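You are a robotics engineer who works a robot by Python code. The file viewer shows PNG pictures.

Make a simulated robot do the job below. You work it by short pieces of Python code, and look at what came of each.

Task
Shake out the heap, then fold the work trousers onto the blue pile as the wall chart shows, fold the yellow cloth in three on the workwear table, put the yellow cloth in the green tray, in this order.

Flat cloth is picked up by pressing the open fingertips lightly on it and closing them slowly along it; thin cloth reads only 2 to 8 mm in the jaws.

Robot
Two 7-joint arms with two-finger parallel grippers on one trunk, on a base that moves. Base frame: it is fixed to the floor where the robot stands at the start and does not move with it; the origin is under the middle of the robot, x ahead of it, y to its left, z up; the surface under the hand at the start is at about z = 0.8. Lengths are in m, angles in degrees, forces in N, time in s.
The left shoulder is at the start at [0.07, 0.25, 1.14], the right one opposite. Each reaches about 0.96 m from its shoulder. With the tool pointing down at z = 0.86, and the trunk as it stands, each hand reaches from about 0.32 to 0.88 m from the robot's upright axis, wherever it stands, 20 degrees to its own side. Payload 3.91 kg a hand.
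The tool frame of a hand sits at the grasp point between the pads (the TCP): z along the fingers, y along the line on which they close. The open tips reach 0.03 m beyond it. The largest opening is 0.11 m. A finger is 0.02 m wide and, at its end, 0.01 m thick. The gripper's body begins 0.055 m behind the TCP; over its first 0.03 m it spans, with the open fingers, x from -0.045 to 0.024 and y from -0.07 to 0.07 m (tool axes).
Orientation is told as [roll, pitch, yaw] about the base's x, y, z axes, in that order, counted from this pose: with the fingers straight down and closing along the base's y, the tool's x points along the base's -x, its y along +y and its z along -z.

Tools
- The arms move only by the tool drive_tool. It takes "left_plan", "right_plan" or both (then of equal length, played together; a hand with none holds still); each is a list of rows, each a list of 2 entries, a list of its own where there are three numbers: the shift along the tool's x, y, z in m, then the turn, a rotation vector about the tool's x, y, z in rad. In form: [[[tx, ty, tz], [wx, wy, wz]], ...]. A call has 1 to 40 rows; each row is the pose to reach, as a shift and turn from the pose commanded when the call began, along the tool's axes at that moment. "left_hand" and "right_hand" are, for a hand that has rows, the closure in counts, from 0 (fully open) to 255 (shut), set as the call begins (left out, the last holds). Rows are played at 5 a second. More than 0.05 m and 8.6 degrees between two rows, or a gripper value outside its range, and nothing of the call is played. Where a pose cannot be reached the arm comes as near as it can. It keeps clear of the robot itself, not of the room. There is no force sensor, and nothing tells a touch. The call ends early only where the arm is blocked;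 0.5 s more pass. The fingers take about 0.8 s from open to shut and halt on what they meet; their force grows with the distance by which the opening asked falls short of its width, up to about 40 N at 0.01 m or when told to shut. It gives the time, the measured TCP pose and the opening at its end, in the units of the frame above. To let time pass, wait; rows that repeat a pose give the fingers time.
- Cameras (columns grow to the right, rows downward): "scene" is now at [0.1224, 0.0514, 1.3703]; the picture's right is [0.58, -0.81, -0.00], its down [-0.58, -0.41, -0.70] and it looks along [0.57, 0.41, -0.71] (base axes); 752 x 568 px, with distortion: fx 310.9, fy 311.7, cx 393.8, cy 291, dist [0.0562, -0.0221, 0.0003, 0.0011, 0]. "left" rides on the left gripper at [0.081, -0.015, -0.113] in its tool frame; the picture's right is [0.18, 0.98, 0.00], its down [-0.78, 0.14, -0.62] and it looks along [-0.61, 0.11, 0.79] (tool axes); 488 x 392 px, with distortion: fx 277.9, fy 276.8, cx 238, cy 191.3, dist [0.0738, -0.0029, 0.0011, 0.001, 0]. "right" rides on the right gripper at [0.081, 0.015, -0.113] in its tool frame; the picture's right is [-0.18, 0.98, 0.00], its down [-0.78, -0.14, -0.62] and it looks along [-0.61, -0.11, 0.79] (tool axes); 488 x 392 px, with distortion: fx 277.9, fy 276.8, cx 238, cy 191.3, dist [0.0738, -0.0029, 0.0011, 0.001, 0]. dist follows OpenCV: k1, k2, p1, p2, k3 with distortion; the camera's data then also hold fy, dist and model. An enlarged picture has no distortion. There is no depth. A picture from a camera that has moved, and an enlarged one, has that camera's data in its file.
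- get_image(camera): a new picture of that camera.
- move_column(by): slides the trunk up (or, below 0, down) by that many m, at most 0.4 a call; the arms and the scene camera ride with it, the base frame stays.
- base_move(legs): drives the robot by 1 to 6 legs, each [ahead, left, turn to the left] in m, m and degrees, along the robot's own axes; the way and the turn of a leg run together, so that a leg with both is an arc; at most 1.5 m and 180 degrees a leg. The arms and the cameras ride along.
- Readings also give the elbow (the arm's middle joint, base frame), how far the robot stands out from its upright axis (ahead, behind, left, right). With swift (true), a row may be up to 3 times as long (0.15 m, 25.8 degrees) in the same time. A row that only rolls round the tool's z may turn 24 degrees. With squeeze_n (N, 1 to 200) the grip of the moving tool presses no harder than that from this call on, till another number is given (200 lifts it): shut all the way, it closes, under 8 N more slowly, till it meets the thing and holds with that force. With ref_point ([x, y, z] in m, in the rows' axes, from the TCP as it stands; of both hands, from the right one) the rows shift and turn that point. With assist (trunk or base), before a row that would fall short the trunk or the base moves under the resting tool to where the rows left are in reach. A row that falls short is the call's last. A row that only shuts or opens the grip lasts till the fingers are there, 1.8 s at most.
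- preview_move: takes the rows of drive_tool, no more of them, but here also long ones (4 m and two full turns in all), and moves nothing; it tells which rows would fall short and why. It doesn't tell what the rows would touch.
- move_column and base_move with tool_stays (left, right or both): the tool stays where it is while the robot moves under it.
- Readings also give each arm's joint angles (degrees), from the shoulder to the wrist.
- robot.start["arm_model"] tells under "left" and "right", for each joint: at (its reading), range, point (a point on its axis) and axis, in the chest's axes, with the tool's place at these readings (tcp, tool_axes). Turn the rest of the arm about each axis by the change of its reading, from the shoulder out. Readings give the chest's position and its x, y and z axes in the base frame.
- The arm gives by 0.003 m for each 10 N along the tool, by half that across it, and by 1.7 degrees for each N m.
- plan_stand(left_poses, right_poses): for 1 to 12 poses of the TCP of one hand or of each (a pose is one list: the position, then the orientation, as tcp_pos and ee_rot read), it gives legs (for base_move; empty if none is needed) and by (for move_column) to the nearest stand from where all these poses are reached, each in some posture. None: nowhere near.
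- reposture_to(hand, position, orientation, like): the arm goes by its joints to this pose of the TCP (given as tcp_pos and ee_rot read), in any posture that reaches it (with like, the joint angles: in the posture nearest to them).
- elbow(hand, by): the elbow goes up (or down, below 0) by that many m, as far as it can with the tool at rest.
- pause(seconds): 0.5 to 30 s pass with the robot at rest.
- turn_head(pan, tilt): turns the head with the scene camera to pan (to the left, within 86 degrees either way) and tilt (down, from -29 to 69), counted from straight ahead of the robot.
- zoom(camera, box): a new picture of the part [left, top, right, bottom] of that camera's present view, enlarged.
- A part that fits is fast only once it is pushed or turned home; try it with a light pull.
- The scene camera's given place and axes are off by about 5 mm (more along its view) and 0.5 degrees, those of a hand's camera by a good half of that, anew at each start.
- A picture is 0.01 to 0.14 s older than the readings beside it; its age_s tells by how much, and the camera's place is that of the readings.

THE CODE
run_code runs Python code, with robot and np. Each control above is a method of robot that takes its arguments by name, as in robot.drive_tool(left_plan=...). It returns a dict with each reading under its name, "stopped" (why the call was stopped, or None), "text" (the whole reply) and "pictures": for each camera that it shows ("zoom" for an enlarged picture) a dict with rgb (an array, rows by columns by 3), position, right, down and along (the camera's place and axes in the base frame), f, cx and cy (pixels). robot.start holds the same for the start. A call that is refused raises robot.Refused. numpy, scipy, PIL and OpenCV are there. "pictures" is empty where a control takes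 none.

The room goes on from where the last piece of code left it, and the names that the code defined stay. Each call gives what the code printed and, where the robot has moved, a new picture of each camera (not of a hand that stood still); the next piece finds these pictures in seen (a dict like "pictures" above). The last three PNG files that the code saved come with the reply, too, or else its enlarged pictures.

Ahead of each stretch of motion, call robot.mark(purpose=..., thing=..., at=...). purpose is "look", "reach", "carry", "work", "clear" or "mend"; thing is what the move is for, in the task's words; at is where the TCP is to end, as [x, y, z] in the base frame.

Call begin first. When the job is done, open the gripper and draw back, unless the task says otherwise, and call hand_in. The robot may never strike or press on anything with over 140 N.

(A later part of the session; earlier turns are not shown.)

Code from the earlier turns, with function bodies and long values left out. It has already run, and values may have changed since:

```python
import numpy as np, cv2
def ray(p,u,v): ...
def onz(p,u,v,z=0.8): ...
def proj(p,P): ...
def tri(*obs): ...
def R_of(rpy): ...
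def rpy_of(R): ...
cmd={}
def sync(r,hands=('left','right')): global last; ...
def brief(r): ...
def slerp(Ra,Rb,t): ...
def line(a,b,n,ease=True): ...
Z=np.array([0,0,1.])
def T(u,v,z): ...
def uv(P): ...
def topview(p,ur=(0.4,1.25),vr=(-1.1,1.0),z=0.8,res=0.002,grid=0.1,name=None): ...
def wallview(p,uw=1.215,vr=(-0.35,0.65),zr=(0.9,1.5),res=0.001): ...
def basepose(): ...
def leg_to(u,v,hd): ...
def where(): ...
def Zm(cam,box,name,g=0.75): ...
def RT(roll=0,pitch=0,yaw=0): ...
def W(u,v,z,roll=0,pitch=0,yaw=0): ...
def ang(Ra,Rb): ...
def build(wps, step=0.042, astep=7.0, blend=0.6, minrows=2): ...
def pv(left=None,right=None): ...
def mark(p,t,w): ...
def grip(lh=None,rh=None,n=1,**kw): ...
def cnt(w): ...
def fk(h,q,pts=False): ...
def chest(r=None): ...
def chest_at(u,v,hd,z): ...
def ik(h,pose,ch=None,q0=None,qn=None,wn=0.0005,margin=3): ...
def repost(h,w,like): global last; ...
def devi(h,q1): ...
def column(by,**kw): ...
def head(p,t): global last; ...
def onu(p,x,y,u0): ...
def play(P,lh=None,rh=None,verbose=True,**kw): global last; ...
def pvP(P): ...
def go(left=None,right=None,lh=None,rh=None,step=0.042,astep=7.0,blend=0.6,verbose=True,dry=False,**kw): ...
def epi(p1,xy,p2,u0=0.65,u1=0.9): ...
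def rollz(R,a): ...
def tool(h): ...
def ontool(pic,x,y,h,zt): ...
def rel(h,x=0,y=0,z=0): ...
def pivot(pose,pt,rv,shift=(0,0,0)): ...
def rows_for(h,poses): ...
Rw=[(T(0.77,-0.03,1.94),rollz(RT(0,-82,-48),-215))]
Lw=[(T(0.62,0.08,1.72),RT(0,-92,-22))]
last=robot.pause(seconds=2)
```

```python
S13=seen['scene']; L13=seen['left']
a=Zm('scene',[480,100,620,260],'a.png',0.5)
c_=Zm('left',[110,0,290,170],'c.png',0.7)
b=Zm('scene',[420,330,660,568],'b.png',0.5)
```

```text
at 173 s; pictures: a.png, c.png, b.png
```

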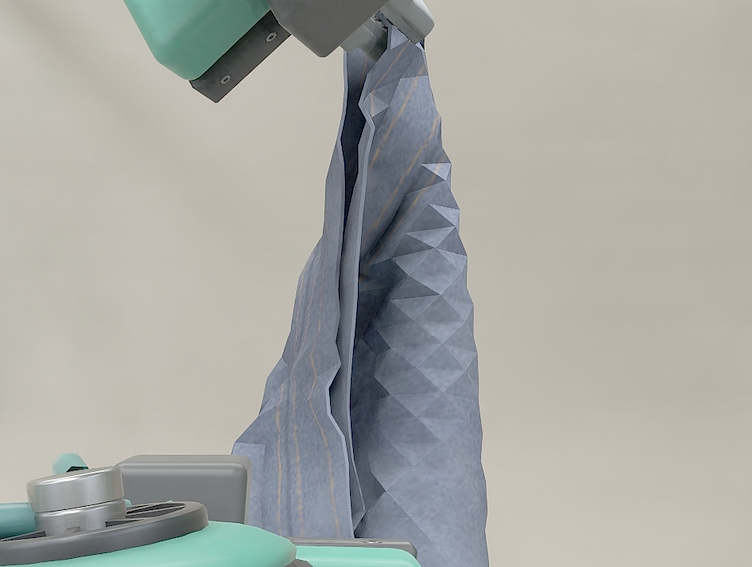

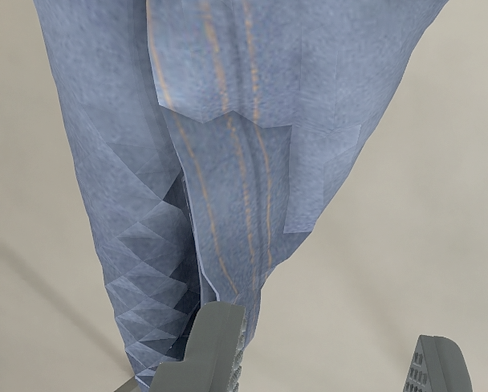

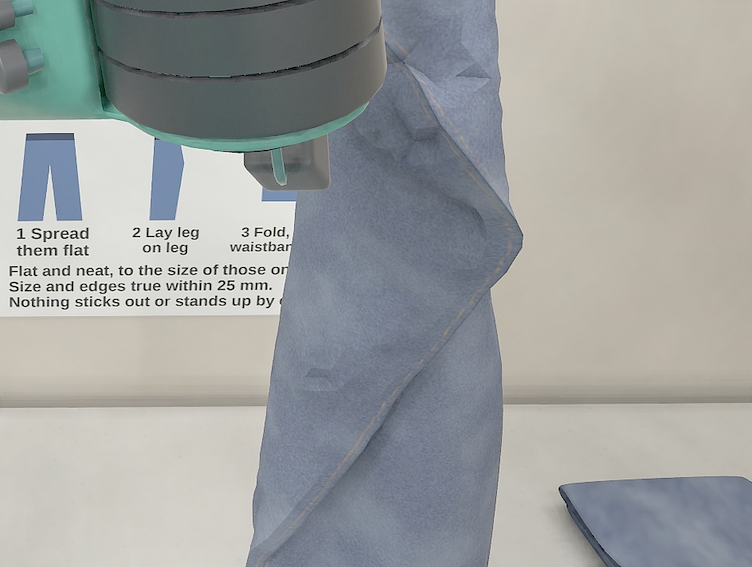

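```python
Lw=[(T(0.60,0.35,1.62),RT(0,-70,-20)),(T(0.57,0.66,1.45),RT(0,-25,-10))]
Rw=[(T(0.78,-0.18,1.94),rollz(RT(0,-80,-35),-205)),(T(0.78,-0.36,1.93),rollz(RT(0,-78,-30),-195))]
for h,L in(('left',Lw),('right',Rw)):
    q=last[h+'_joint angles']
    for w in L:
        o=ik(h,w,q0=q); q=o[0]; print(h,o)
mark('work','work trousers',Rw[-1])
r=go(left=Lw,right=Rw,blend=2)
head(-25,42)
```

```text
left (array([103.4,  54.5, -63.8, 136.3,  59.6, -78. ,  65.2]), 0.0, np.float64(0.0), array([0.41, 0.76, 1.56]))
left (array([ 94.8,  90.9, -72.7, 121.2,  92.6, -85.4,  21.2]), 0.0, np.float64(0.0), array([0.19, 0.84, 1.5 ]))
right (array([ 152.6,   29.8, -120.7,   67.4,   65.2,  -75.3, -144.8]), 0.0, np.float64(0.0), array([ 0.35, -0.24,  1.8 ]))
right (array([ 151. ,   43.7, -118.6,   59.6,   69.1,  -62.8, -155.5]), 0.0, np.float64(0.0), array([ 0.33, -0.32,  1.75]))
base uv [0.1023 0.2018] hd -0.2 chest z 1.4895
  left uvz [0.5684 0.6591 1.4508] rpy(table) [ -0.1 -25.1 -10. ] w 0.0403 q [85.2, 91.1, -62.5, 122.2, 93.0, -85.5, 22.1]
  right uvz [ 0.78   -0.3573  1.9308] rpy(table) [  51.1   70.5 -157.8] w 0.002 q [149.1, 44.7, -113.8, 59.7, 66.2, -65.0, -156.6]
  err {'left': [-0.0016, -0.0009, 0.0008], 'right': [-0.0, 0.0027, 0.0008]} t 178.6
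at 180 s; pictures: scene, right, left
```

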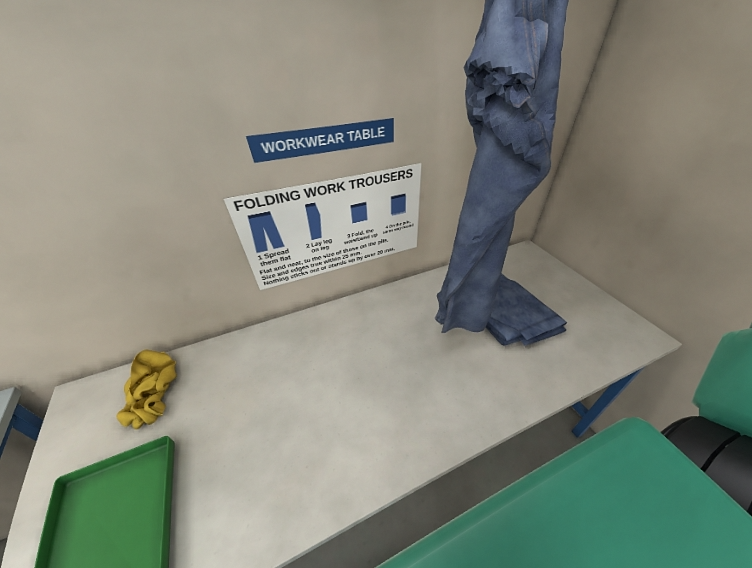

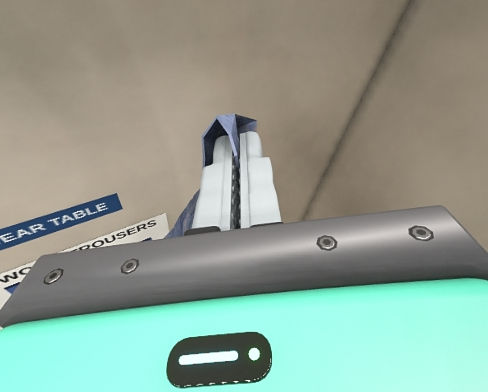

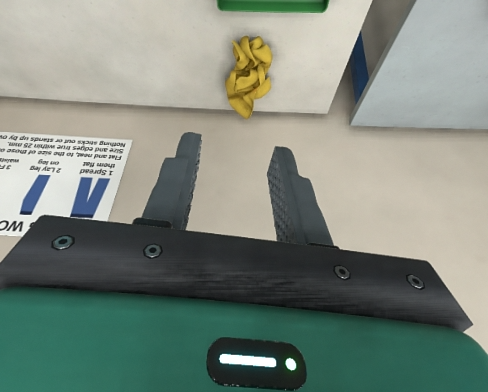

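```python
S14=seen['scene']
a=Zm('scene',[440,20,580,180],'a.png',0.5)
b=Zm('scene',[400,220,590,360],'b.png',0.6)
print(onu(S14,460,332,0.76),onu(S14,437,318,0.85))
```

```text
[ 0.76   -0.3295  0.9196] [ 0.85   -0.2946  0.9158]
at 185 s; pictures: a.png, b.png
```

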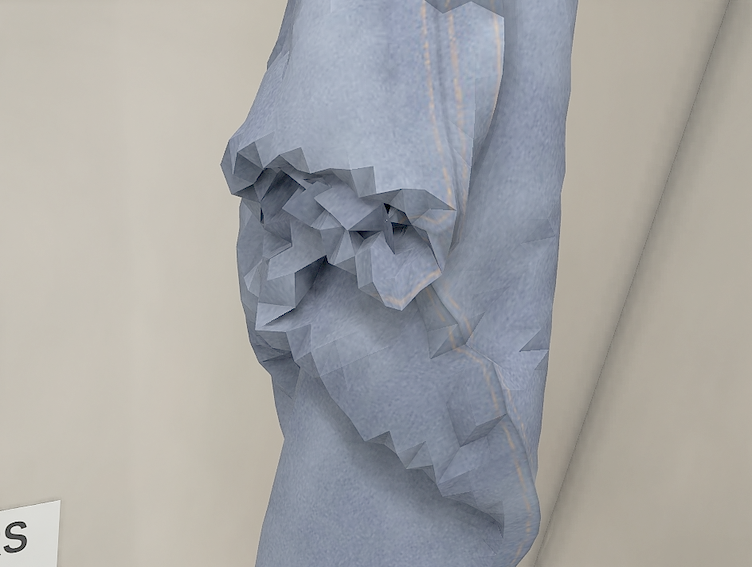

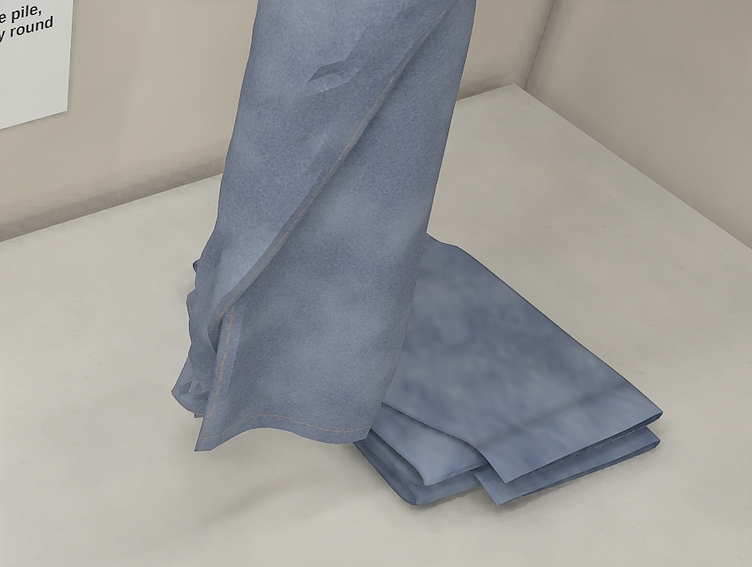

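```python
def shake(hands,d,cycles=3,**kw):
    P={}
    for h in hands:
        p,R=cmd[h]; L=[]
        for k in range(cycles):
            s_=1.0
            L+=[(p+d,R),(p+d,R),(p-d,R),(p-d,R)]
        L+=[(p,R),(p,R)]
        P[h]=L
    return play(P,swift=True,**kw)
mark('work','heap of work trousers',cmd['right'])
r=shake(['right'],T(-0.04,0.02,0.05),3)
last=robot.pause(seconds=2.5)
```

```text
base uv [0.1023 0.202 ] hd -0.2 chest z 1.4902
  left uvz [0.577  0.6582 1.4487] rpy(table) [ -0.2 -24.7 -10. ] w 0.0403 q [85.2, 90.4, -62.5, 121.7, 92.8, -85.9, 22.2]
  right uvz [ 0.7879 -0.3555  1.9286] rpy(table) [  50.1   70.4 -158.4] w 0.002 q [148.8, 44.4, -113.6, 59.3, 66.4, -64.9, -156.7]
  err {'right': [0.0079, 0.0045, -0.0014]} t 188.3
at 191 s; pictures: scene
```

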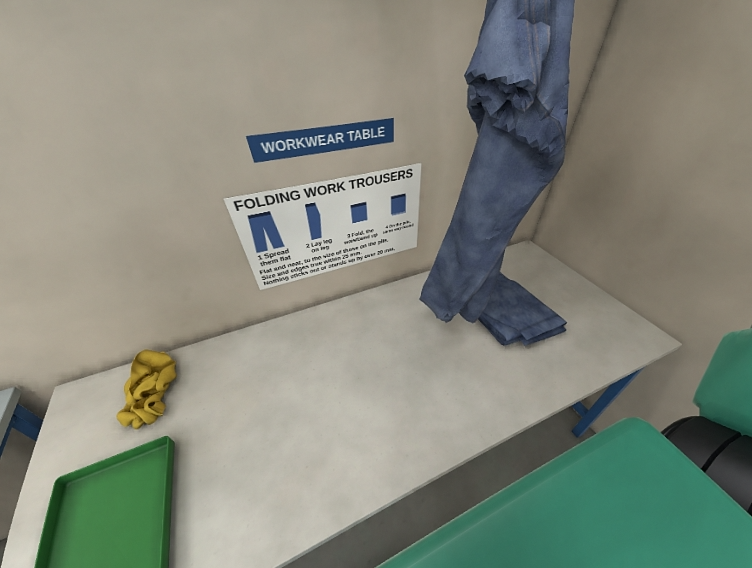

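```python
sync(last)
Rw=[(T(0.78,-0.37,1.78),rollz(RT(0,-66,-25),-195)),(T(0.78,0.02,1.40),rollz(RT(0,-30,-10),-190))]
q=last['right_joint angles']
for w in Rw:
    o=ik('right',w,q0=q); q=o[0]; print(o)
mark('carry','work trousers',T(0.76,0.5,0.88))
r=go(right=Rw,blend=1.5,verbose=False)
def base_to(u,v,hd,**kw):
    r=robot.base_move(legs=[leg_to(u,v,hd)],**kw); sync(r)
    if r['stopped']: print('STOPPED',r['stopped'])
    return r
r=base_to(0.15,0.36,0)
r=column(-0.33)
head(-10,52); where()
```

```text
(array([ 145.6,   56.8, -116.1,   76.3,   70.2,  -66.6, -153.7]), 0.0, np.float64(0.0), array([ 0.31, -0.38,  1.68]))
(array([ 118.5,   33.1, -117.7,   99.5,   81.8,  -67. , -112.4]), 0.0, np.float64(0.0), array([ 0.48, -0.26,  1.65]))
base uv [0.1478 0.3564] hd 0.2 chest z 1.1601
  left uvz [0.6146 0.8179 1.1206] rpy(table) [ -0.2 -25.1  -9.8] w 0.0403 q [86.5, 90.8, -63.6, 122.1, 92.9, -85.9, 22.2]
  right uvz [0.8286 0.1825 1.0688] rpy(table) [   5.8   29.4 -178.5] w 0.0023 q [118.7, 33.4, -117.7, 100.0, 81.6, -67.0, -111.9]
at 205 s; pictures: scene, right, left
```

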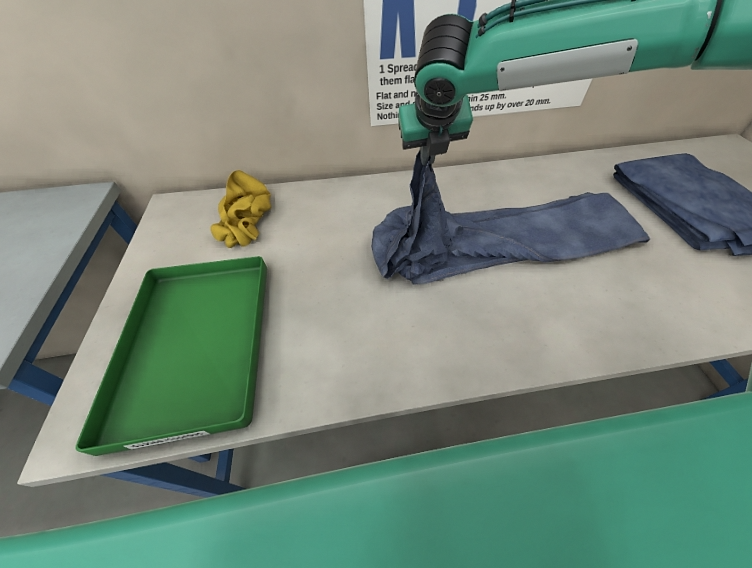

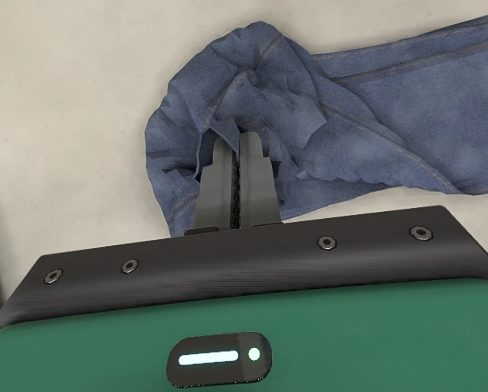

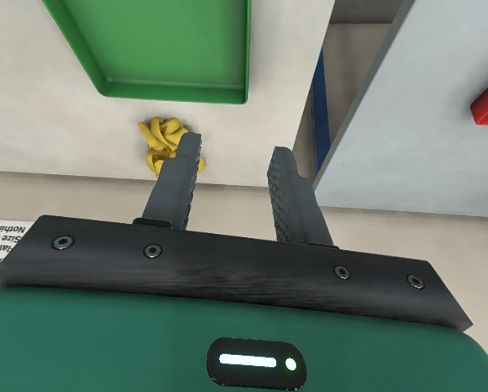

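```python
S15=seen['scene']; R15=seen['right']
a=Zm('scene',[345,145,505,295],'a.png',0.55)
b=Zm('right',[130,10,370,240],'b.png',0.6)
c_=Zm('scene',[430,150,670,300],'c.png',0.6)
```

```text
at 205 s; pictures: a.png, b.png, c.png
```

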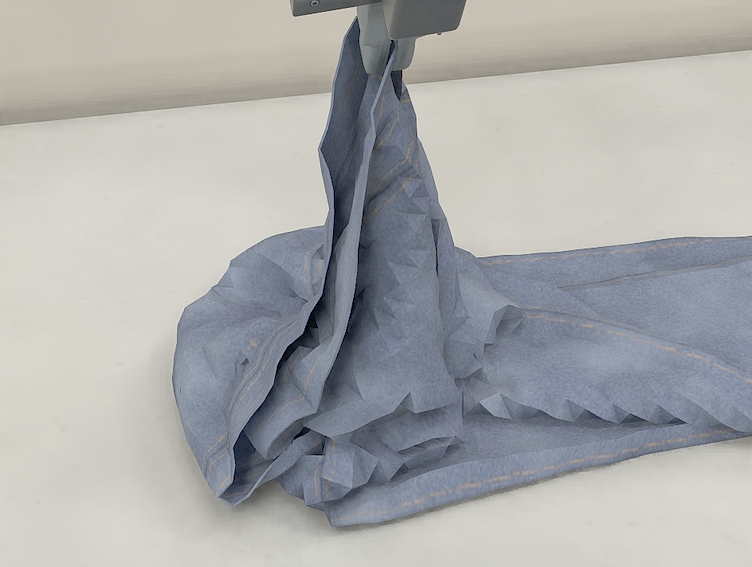

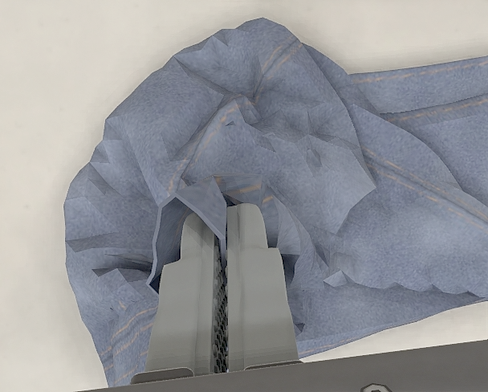

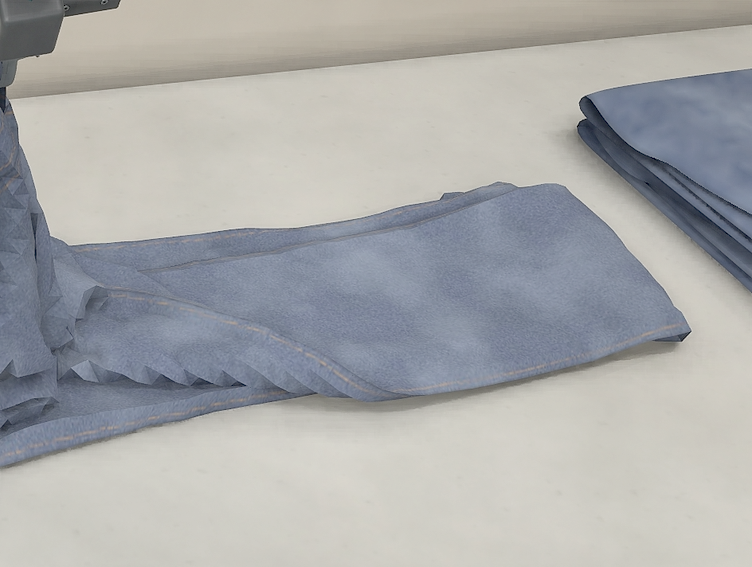

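```python
A15,B15=a,b
a=Zm('scene',[385,185,445,245],'a.png',0.5)
b=Zm('right',[175,90,255,170],'b.png',0.5)
print(uv(a['position']),uv(b['position']))
for xy in [(310,270),(330,262),(320,150),(220,495)]: print(xy,epi(A15,xy,B15,0.72,0.97))
```

```text
[0.2793 0.3441 1.3814] [0.8434 0.1798 1.208 ]
(310, 270) [[133.0, 552.0], [151.0, 405.0], [164.0, 293.0], [175.0, 207.0], [183.0, 137.0], [190.0, 80.0]]
(330, 262) [[153.0, 554.0], [171.0, 403.0], [184.0, 290.0], [194.0, 202.0], [202.0, 132.0], [209.0, 74.0]]
(320, 150) [[98.0, 690.0], [126.0, 472.0], [146.0, 314.0], [161.0, 193.0], [173.0, 97.0], [183.0, 21.0]]
(220, 495) [[111.0, 430.0], [122.0, 347.0], [130.0, 282.0], [137.0, 231.0], [143.0, 188.0], [147.0, 153.0]]
at 205 s; pictures: a.png, b.png
```

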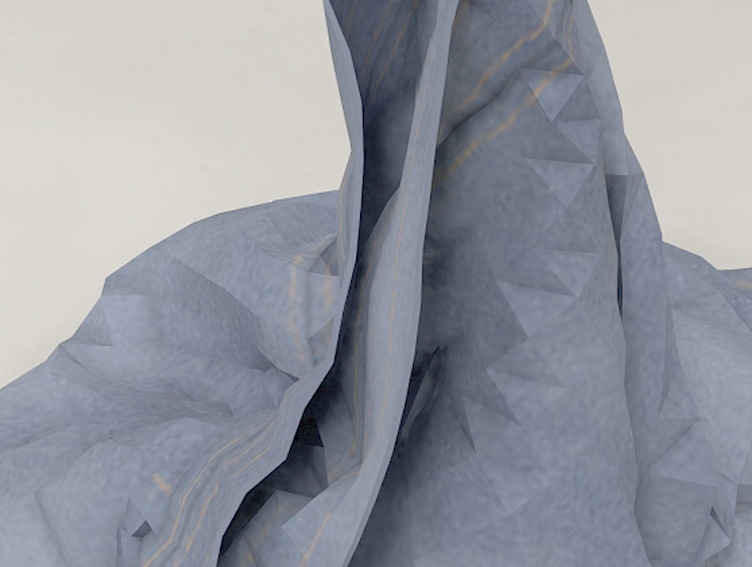

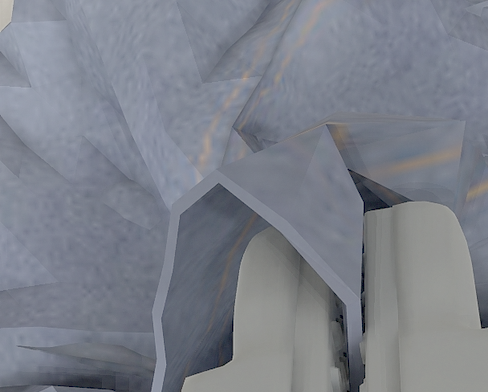

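```python
A16=a
for u in (0.79,0.81,0.83): print(onu(a,335,355,u),onu(a,415,355,u))
E=T(*onu(a,335,355,0.81))
Rg=rollz(RT(0,-48,-15),10)
pre=(E-Rg[:,2]*0.11,Rg)
print(uv(pre[0]),ik('left',pre))
mark('reach','waistband of the work trousers',E)
r=go(left=[(T(0.66,0.45,1.06),RT(0,-38,-15)),pre],lh=cnt(0.034),blend=1.5)
c_=Zm('left',[120,0,360,230],'c.png',0.55)
```

```text
[0.79   0.2184 0.944 ] [0.79   0.1998 0.9414]
[0.81   0.2135 0.9269] [0.81   0.1942 0.9242]
[0.83   0.2086 0.9098] [0.83   0.1885 0.907 ]
[0.731  0.2346 1.0005] (array([ 78.6,   7.7, -83.7, 104.4,  33.1, -87.8,  68.1]), 0.0, np.float64(0.0), array([0.61, 0.64, 1.08]))
base uv [0.1478 0.3564] hd 0.2 chest z 1.1575
  left uvz [0.7336 0.2336 0.9995] rpy(table) [ 10.9 -46.9 -29.6] w 0.0343 q [82.5, 7.6, -87.0, 104.7, 35.8, -86.5, 71.6]
  right uvz [0.8287 0.1818 1.0689] rpy(table) [   5.5   29.5 -178.7] w 0.0023 q [119.0, 33.6, -117.6, 100.3, 81.8, -67.3, -111.9]
  err {'left': [0.0026, -0.001, -0.001]} t 209.6
at 210 s; pictures: scene, left, c.png
```

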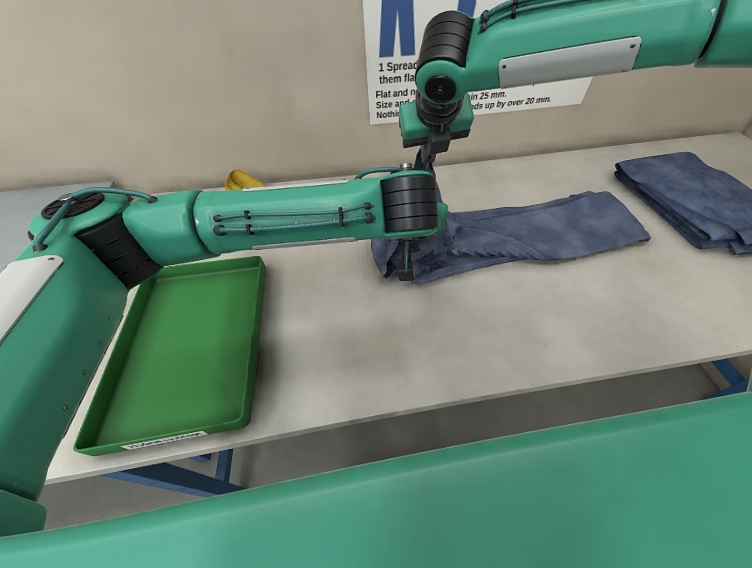

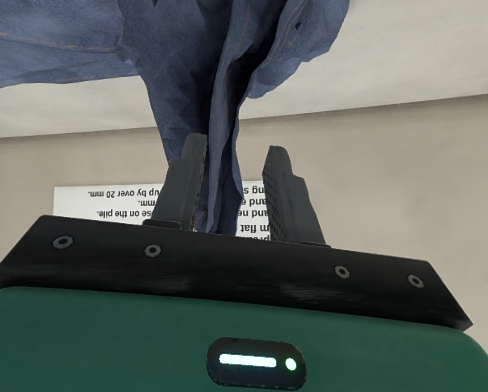

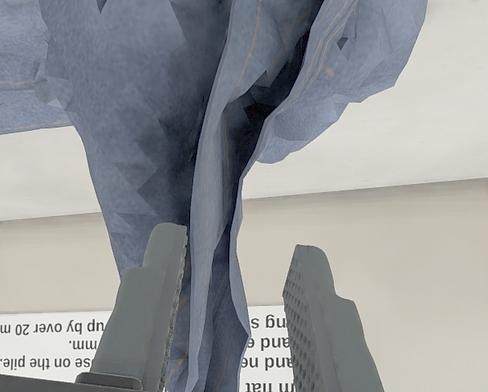

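```python
C16=c_
for xy in [(352,150),(357,250),(335,355),(305,410),(290,455),(415,355),(310,330)]: print(xy,epi(A16,xy,C16,0.76,0.86))
print(epi(A15,(320,150),C16,0.76,0.86))
```

```text
(352, 150) [[233.0, 380.0], [235.0, 339.0], [236.0, 306.0], [237.0, 280.0], [238.0, 258.0], [239.0, 239.0]]
(357, 250) [[227.0, 309.0], [229.0, 274.0], [231.0, 246.0], [232.0, 223.0], [234.0, 204.0], [234.0, 188.0]]
(335, 355) [[237.0, 232.0], [238.0, 203.0], [239.0, 180.0], [240.0, 161.0], [241.0, 146.0], [242.0, 132.0]]
(305, 410) [[253.0, 191.0], [254.0, 165.0], [254.0, 145.0], [254.0, 128.0], [254.0, 114.0], [254.0, 102.0]]
(290, 455) [[262.0, 156.0], [261.0, 133.0], [261.0, 114.0], [260.0, 99.0], [260.0, 87.0], [260.0, 76.0]]
(415, 355) [[190.0, 229.0], [195.0, 200.0], [199.0, 178.0], [202.0, 160.0], [205.0, 145.0], [207.0, 132.0]]
(310, 330) [[253.0, 252.0], [253.0, 221.0], [253.0, 197.0], [253.0, 177.0], [253.0, 160.0], [253.0, 146.0]]
[[250.0, 482.0], [251.0, 432.0], [251.0, 392.0], [251.0, 360.0], [251.0, 333.0], [252.0, 311.0]]
at 210 s; pictures: none, as the robot has not moved
```

```python
K1=tri((A16,335,355),(C16,243,175))[0]; K2=tri((A16,290,455),(C16,265,120))[0]; K3=tri((A16,240,500),(C16,290,95))[0]
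print(uv(K1),uv(K2),uv(K3))
def frame(z,x):
    z=np.array(z,float); z/=np.linalg.norm(z); x=np.array(x,float); x=x-z*(x@z); x/=np.linalg.norm(x); return np.stack([x,np.cross(z,x),z],1)
E=K2*0.8+K1*0.2
Rg=frame(T(0.86,-0.12,-0.5),K3-K1)
print(uv(Rg.T),uv((E-C16['position'])/np.linalg.norm(E-C16['position'])))
pg=E+Rg[:,1]*0.009
pre=(pg-Rg[:,2]*0.05,Rg)
r=go(left=[pre],step=0.025,astep=5)
c_=Zm('left',[130,20,350,230],'c.png',0.55)
```

```text
[0.8053 0.2154 0.9311] [0.7931 0.228  0.9132] [0.785  0.2406 0.9083]
[[-0.3252  0.6254 -0.7094]
 [ 0.397   0.7711  0.4978]
 [ 0.8583 -0.1198 -0.499 ]] [ 0.8786 -0.1969 -0.4351]
base uv [0.1478 0.3564] hd 0.2 chest z 1.1605
  left uvz [0.7593 0.2385 0.9468] rpy(table) [ 44.7 -45.  -62.6] w 0.0343 q [83.9, 5.5, -101.6, 101.2, 20.9, -83.9, 63.7]
  right uvz [0.8288 0.1818 1.0686] rpy(table) [   5.5   29.5 -178.7] w 0.0023 q [118.8, 33.5, -117.7, 100.4, 81.5, -67.1, -111.7]
  err {'left': [0.0031, 0.0001, 0.0006]} t 211.1
at 211 s; pictures: scene, left, c.png
```

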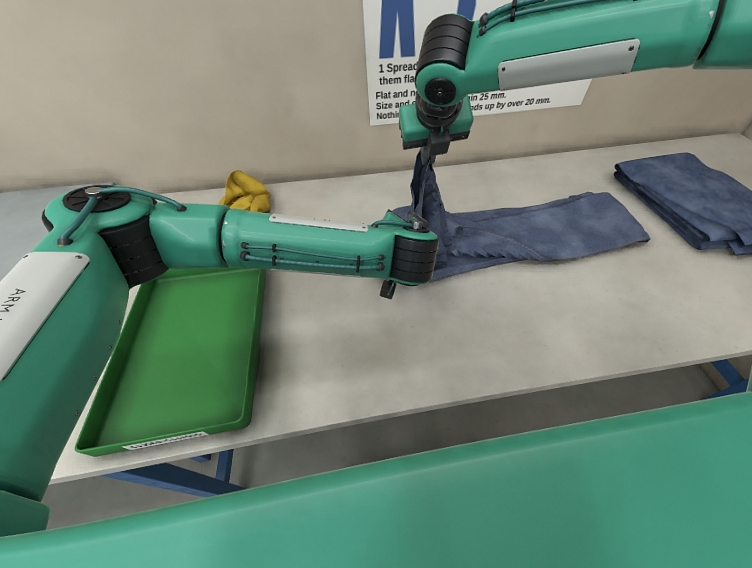

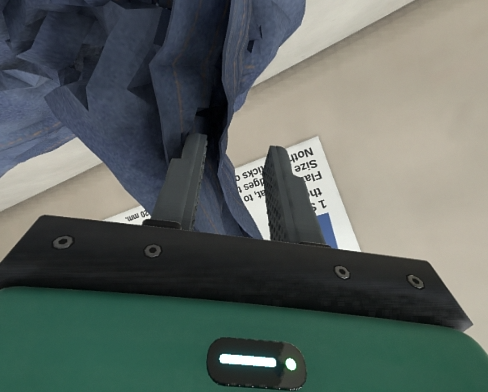

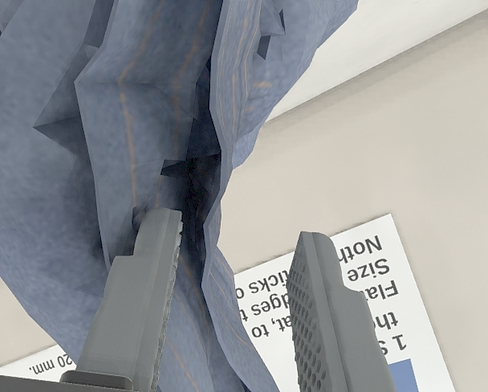

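```python
r=go(left=[rel('left',0,0,0.048)],lh=cnt(0.024),step=0.014,verbose=False)
b=Zm('left',[130,20,350,230],'b.png',0.55)
```

```text
at 213 s; pictures: scene, left, b.png
```

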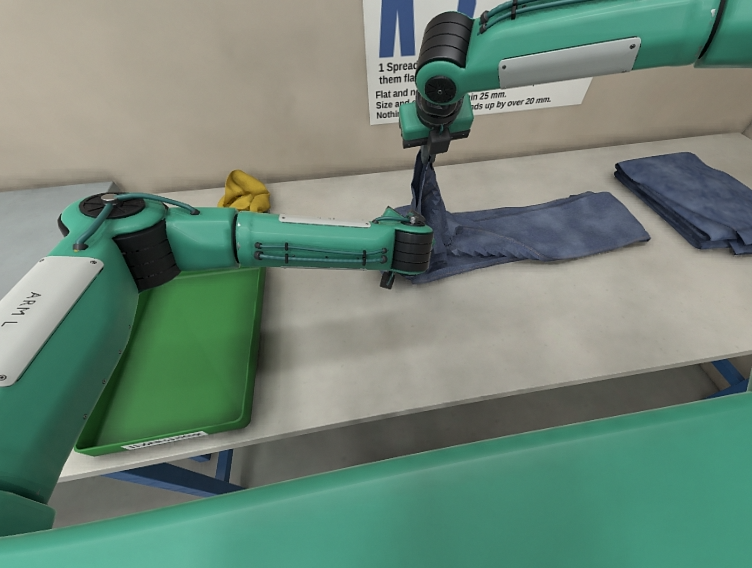

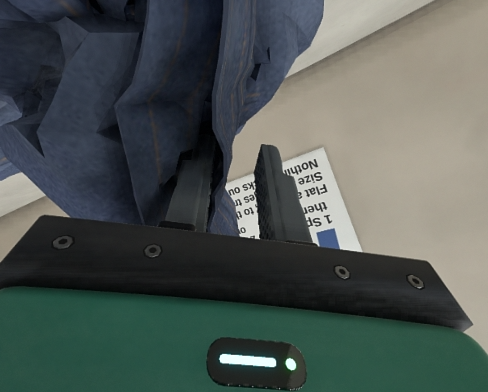

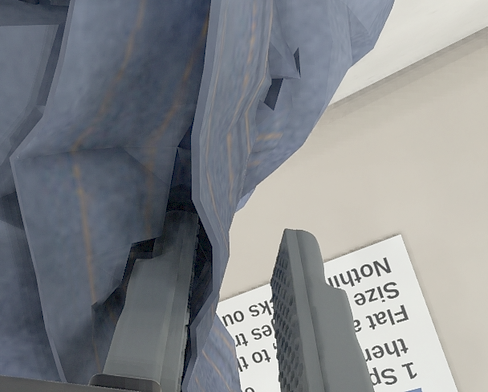

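```python
r=go(left=[rel('left',0,-0.002,0.011)],step=0.011,verbose=False)
r=grip(lh=255)
b=Zm('left',[130,20,350,230],'b.png',0.55)
```

```text
base uv [0.1478 0.3564] hd 0.2 chest z 1.1584
  left uvz [0.8077 0.2307 0.914 ] rpy(table) [ 44.9 -45.1 -62.5] w 0.0022 q [82.0, 3.7, -102.8, 91.0, 19.4, -75.9, 62.0]
  right uvz [0.8287 0.1818 1.0689] rpy(table) [   5.5   29.5 -178.7] w 0.0023 q [119.0, 33.5, -117.6, 100.3, 81.7, -67.2, -111.8]
  err {'left': [0.0017, 0.0009, -0.0017]} t 214.5
at 215 s; pictures: scene, left, b.png
```

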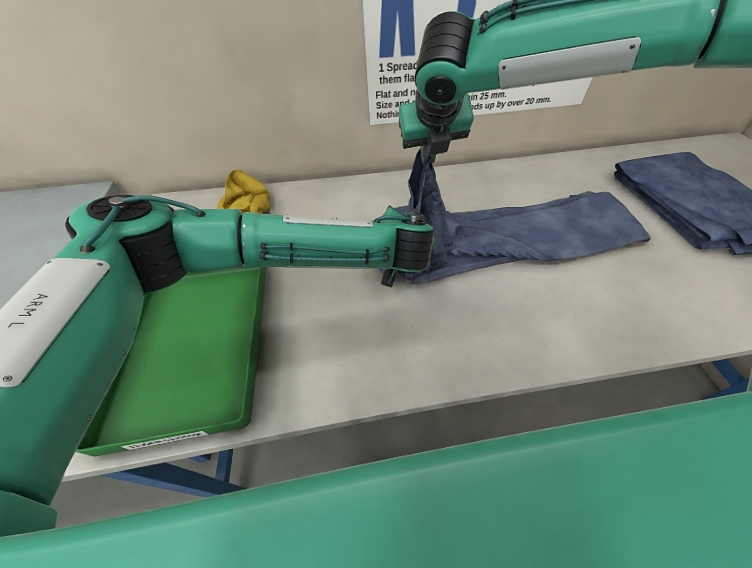

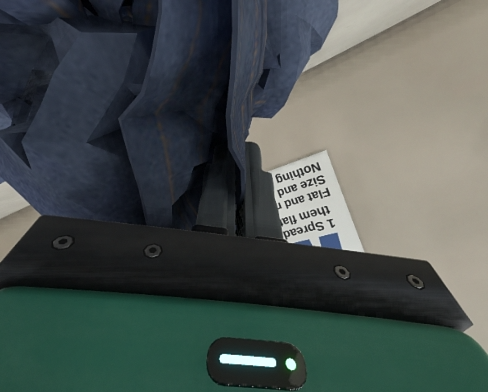

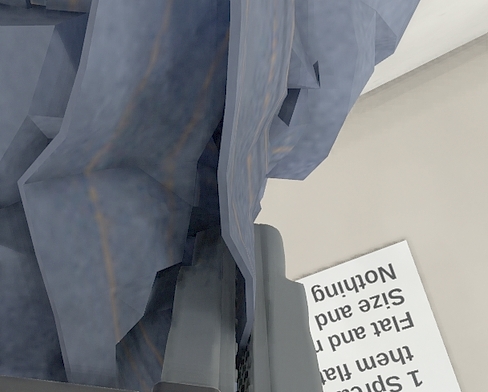

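```python
Lw=[(T(0.79,0.33,0.99),rollz(RT(0,-45,-25),10))]
Rw=[(T(0.895,0.20,0.975),rollz(RT(0,-28,-5),-170))]
print(ik('left',Lw[0]),ik('right',Rw[0]))
mark('work','waistband of the work trousers',Lw[-1])
r=go(left=Lw,right=Rw,step=0.03)
```

```text
(array([ 85.6,  24.1, -89.9, 105.4,  45.7, -66.2,  55.1]), 0.0, np.float64(0.0), array([0.59, 0.75, 1.13])) (array([ 106.5,   26.7, -117.7,   85.1,   79.6,  -59. , -101.1]), 0.0, np.float64(0.0), array([ 0.57, -0.06,  1.25]))
base uv [0.1478 0.3564] hd 0.2 chest z 1.1584
  left uvz [0.7966 0.327  0.9865] rpy(table) [ 10.1 -43.5 -39.5] w 0.0023 q [85.9, 23.3, -90.1, 104.5, 46.3, -66.4, 54.5]
  right uvz [0.8884 0.2044 0.9757] rpy(table) [ -6.3  27.  164.7] w 0.0024 q [107.2, 27.8, -117.7, 87.4, 79.9, -58.1, -101.2]
  err {'left': [0.0066, -0.003, -0.0035], 'right': [-0.0066, 0.0044, 0.0007]} t 216.7
at 217 s; pictures: scene, right, left
```

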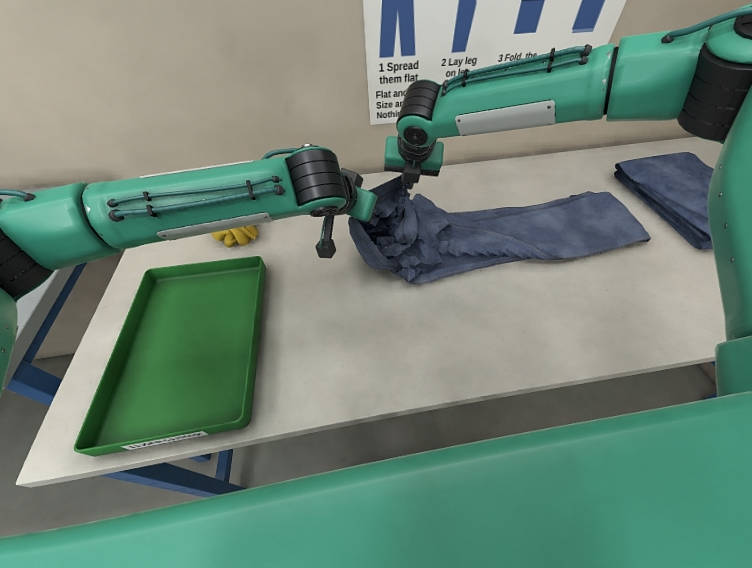

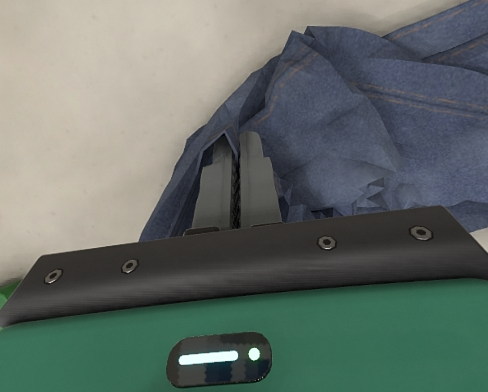

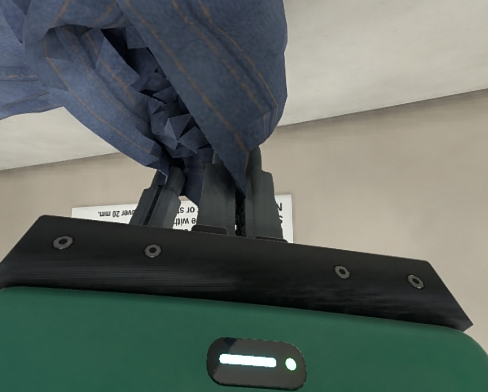

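```python
mark('reach','waistband of the work trousers',T(0.80,0.17,0.92))
r=grip(rh=cnt(0.035),verbose=False)
Rw=[rel('right',0,0,-0.06),(T(0.82,0.13,1.09),rollz(RT(0,-15,0),-90)),(T(0.76,0.12,1.09),rollz(RT(0,-10,0),-15))]
r=go(right=Rw,astep=8,blend=1.5)
a=Zm('scene',[335,170,475,290],'a.png',0.55)
b=Zm('right',[130,0,400,240],'b.png',0.55)
c_=Zm('left',[10,0,300,240],'c.png',0.55)
```

```text
base uv [0.1478 0.3564] hd 0.2 chest z 1.1595
  left uvz [0.7915 0.3313 0.9893] rpy(table) [ 10.5 -44.  -39.6] w 0.0022 q [85.8, 24.0, -90.1, 105.6, 45.5, -66.6, 55.1]
  right uvz [0.7593 0.1175 1.0884] rpy(table) [-2.6 -9.6 15.3] w 0.0353 q [123.0, 43.8, -116.8, 101.9, 104.1, -76.7, 37.6]
  err {'right': [-0.0007, -0.0025, -0.0016]} t 222.7
at 223 s; pictures: scene, right, left, a.png, b.png, c.png
```

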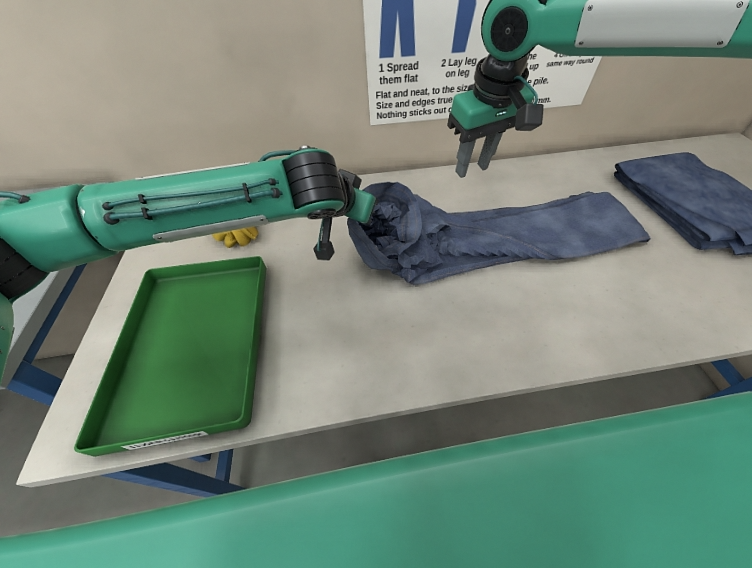

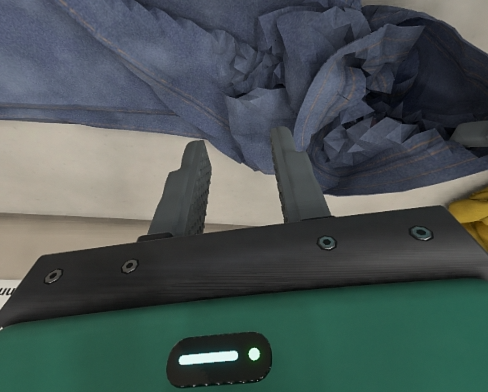

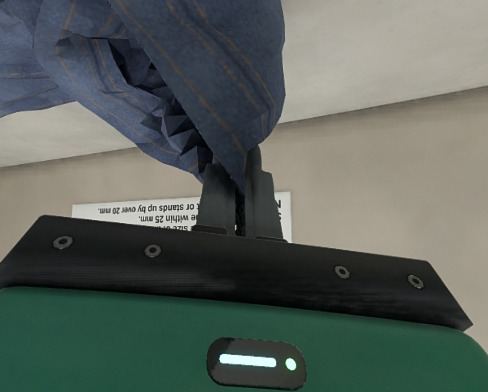

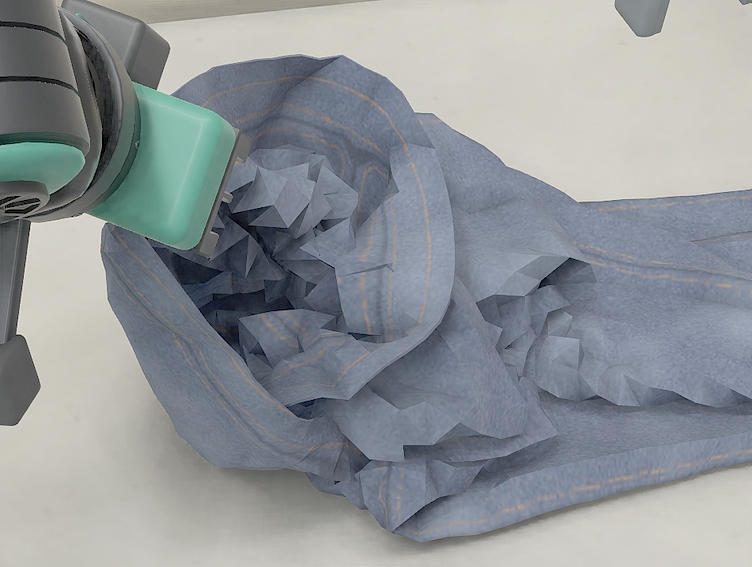

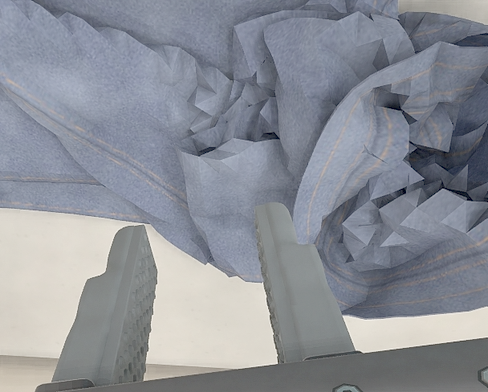

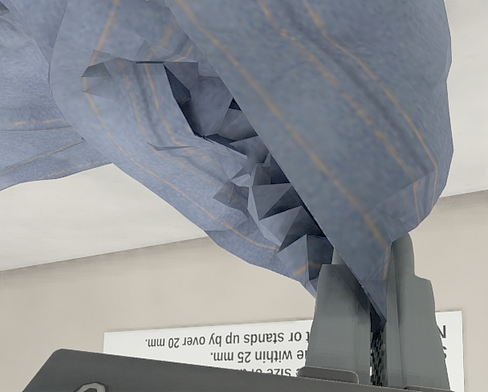

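```python
A17,B17,C17=a,b,c_
a=Zm('scene',[368,215,432,275],'a.png',0.5)
b=Zm('right',[300,0,440,125],'b.png',0.5)
```

```text
at 223 s; pictures: a.png, b.png
```

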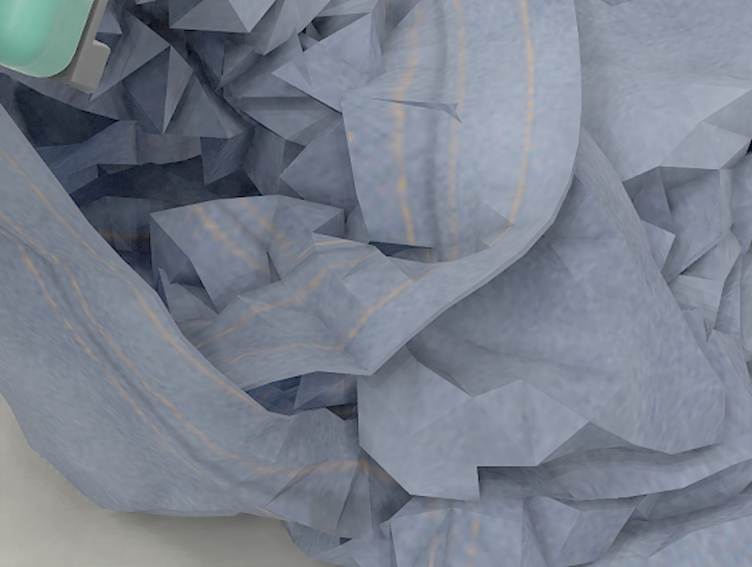

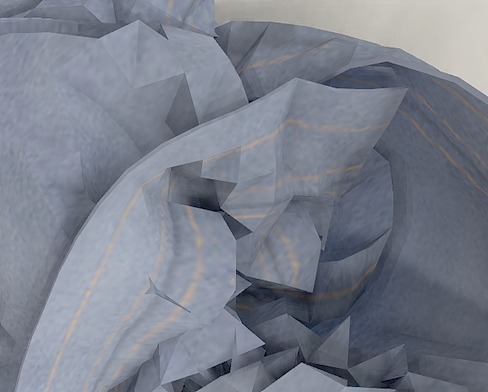

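```python
Q={}
for n,p1,p2 in [('edge',(370,375),(297,78)),('edgeL',(240,391),(408,90)),('edgeR',(520,255),(160,152)),('T',(285,278),(290,200)),('st',(345,348),(290,123)),('tip',(150,212),(312,293))]:
    X,e=tri((a,*p1),(b,*p2)); Q[n]=X; print(n,uv(X),np.round(e,4))
A18,B18=a,b
```

```text
edge [0.7419 0.2489 0.8989] [0.0012 0.0012]
edgeL [0.7404 0.2797 0.9019] [0. 0.]
edgeR [0.7603 0.2114 0.913 ] [0.0009 0.0009]
T [0.776  0.2629 0.8991] [0.0011 0.0011]
st [0.7541 0.253  0.8968] [0.0005 0.0005]
tip [0.8102 0.2899 0.8922] [0.0017 0.0017]
at 223 s; pictures: none, as the robot has not moved
```

```python
E=Q['edge']+T(0,0.003,0)
Rg=frame(T(0.93,0.25,-0.22),T(-0.25,0.93,0))
print(uv(Rg.T))
pre=(E-Rg[:,2]*0.055+Z*0.003,Rg)
mid=(T(0.66,0.16,1.0),slerp(cmd['right'][1],Rg,0.7))
q=last['right_joint angles']
for w in (mid,pre):
    o=ik('right',w,q0=q); q=o[0]; print(o)
mark('reach','waistband of the work trousers',E)
r=go(right=[mid,pre],rh=cnt(0.032),blend=1.5)
b=Zm('right',[130,20,350,230],'b.png',0.55)
```

```text
[[-0.2596  0.9657 -0.    ]
 [ 0.2151  0.0578  0.9749]
 [ 0.9415  0.2531 -0.2227]]
(array([ 82.5,  68.3, -94.3, 140. ,  27.6, -49.2, 137.4]), 0.0, np.float64(0.0), array([ 0.39, -0.26,  1.13]))
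(array([ 41.5,  45.6, -74.8, 129.7, -22.4, -65. , 169. ]), 0.0, np.float64(0.0), array([ 0.42, -0.17,  0.94]))
base uv [0.1478 0.3564] hd 0.2 chest z 1.1597
  left uvz [0.7917 0.3314 0.989 ] rpy(table) [ 10.5 -44.  -39.6] w 0.0022 q [86.3, 24.0, -90.9, 105.5, 45.6, -66.0, 55.6]
  right uvz [0.6907 0.2354 0.9118] rpy(table) [ 76.7   0.1 -75.1] w 0.0324 q [44.8, 47.0, -78.9, 129.9, -22.8, -65.6, 172.3]
  err {'right': [0.0005, -0.0026, -0.0024]} t 227.0
at 227 s; pictures: scene, right, b.png
```

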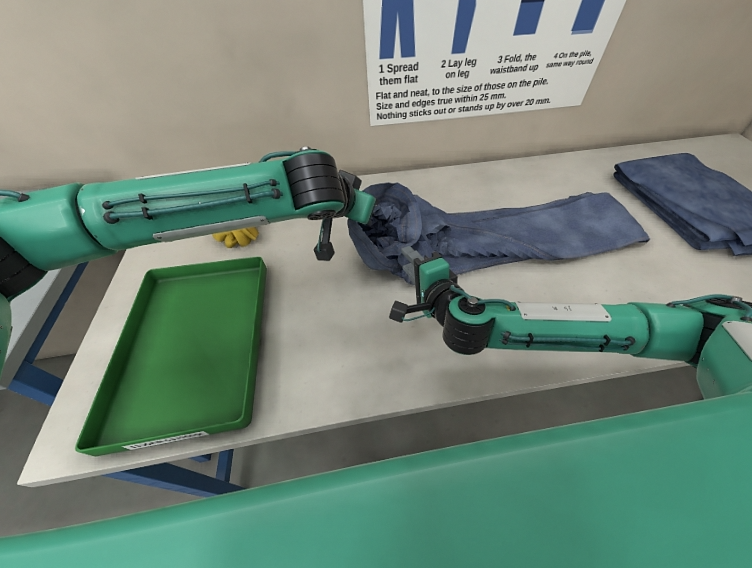

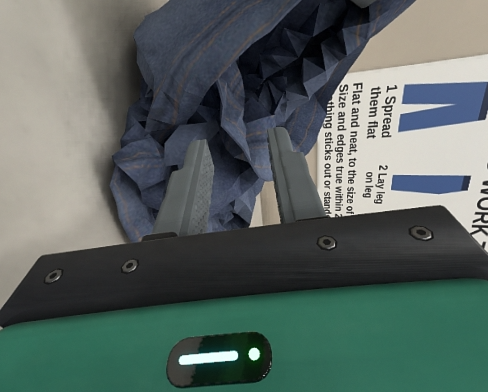

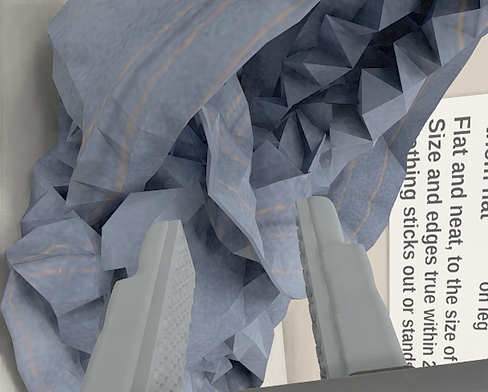

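```python
p,R=tool('right'); print(R.T@(tri((A18,370,375),(b,207,195))[0]-p), R.T@(tri((B18,297,78),(b,207,195))[0]-p))
w=pivot(cmd['right'],(0,0,0),[0,0,-8],(0,0.0,0.06))
r=go(right=[w],step=0.018)
b=Zm('right',[130,20,350,230],'b.png',0.55)
```

```text
[-0.005  -0.012   0.0737] [ 0.0031 -0.0097  0.0597]
base uv [0.1478 0.3564] hd 0.2 chest z 1.1592
  left uvz [0.7915 0.3316 0.9892] rpy(table) [ 10.5 -44.  -39.6] w 0.0022 q [86.3, 24.0, -90.8, 105.6, 45.6, -66.1, 55.6]
  right uvz [0.7465 0.2525 0.8997] rpy(table) [ 77.1  -7.6 -73.5] w 0.0324 q [37.2, 39.6, -65.8, 120.2, -20.4, -57.6, 155.3]
  err {'right': [-0.0001, -0.0007, -0.0011]} t 228.5
at 229 s; pictures: scene, right, b.png
```

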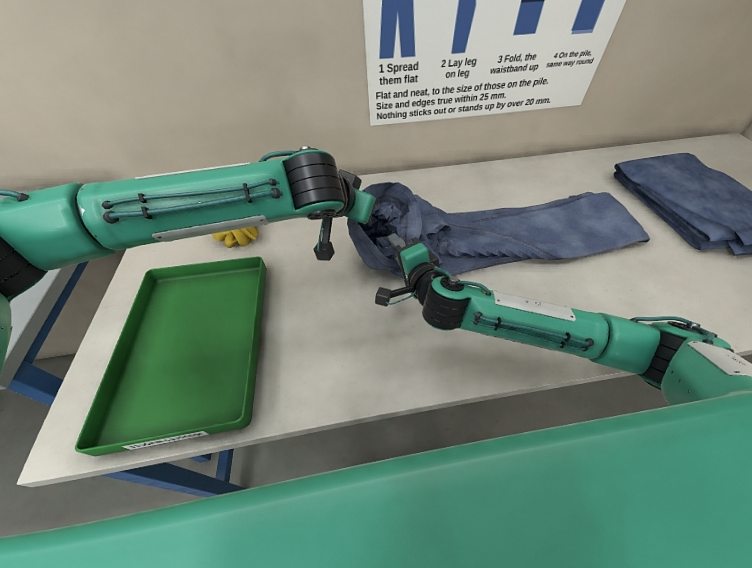

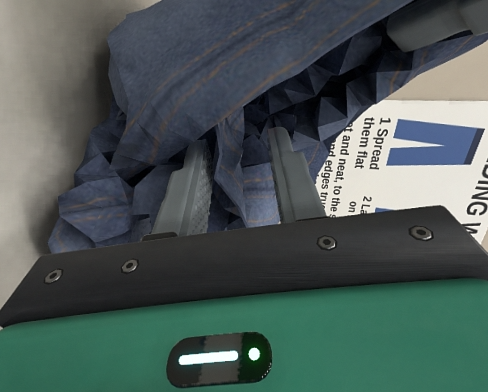

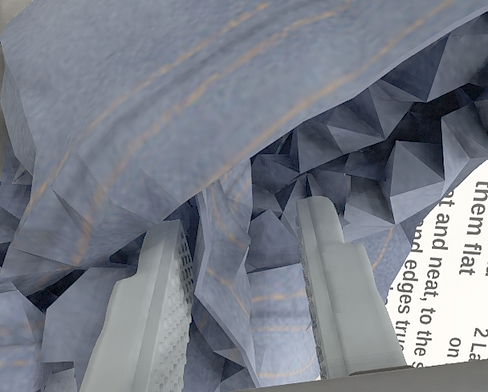

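```python
r=go(right=[rel('right',0,-0.006,0.006)],rh=255,step=0.003)
r=grip(rh=255)
b=Zm('right',[130,20,350,230],'b.png',0.55)
```

```text
base uv [0.1478 0.3564] hd 0.2 chest z 1.1596
  left uvz [0.7917 0.3316 0.9891] rpy(table) [ 10.5 -44.  -39.6] w 0.0022 q [86.4, 24.0, -90.8, 105.5, 45.7, -66.1, 55.5]
  right uvz [0.7518 0.2516 0.8915] rpy(table) [ 77.1  -7.6 -72.9] w 0.0022 q [34.1, 38.5, -62.2, 118.9, -20.2, -54.9, 152.6]
  err {'right': [0.0005, -0.002, -0.0022]} t 229.6
base uv [0.1478 0.3564] hd 0.2 chest z 1.1595
  left uvz [0.7916 0.3317 0.9891] rpy(table) [ 10.5 -44.  -39.6] w 0.0022 q [86.4, 24.0, -90.8, 105.5, 45.7, -66.1, 55.5]
  right uvz [0.7516 0.2514 0.8917] rpy(table) [ 77.1  -7.6 -72.9] w 0.0022 q [34.1, 38.5, -62.2, 118.9, -20.2, -55.0, 152.6]
  err {'right': [0.0004, -0.0022, -0.002]} t 230.1
at 230 s; pictures: scene, right, b.png
```

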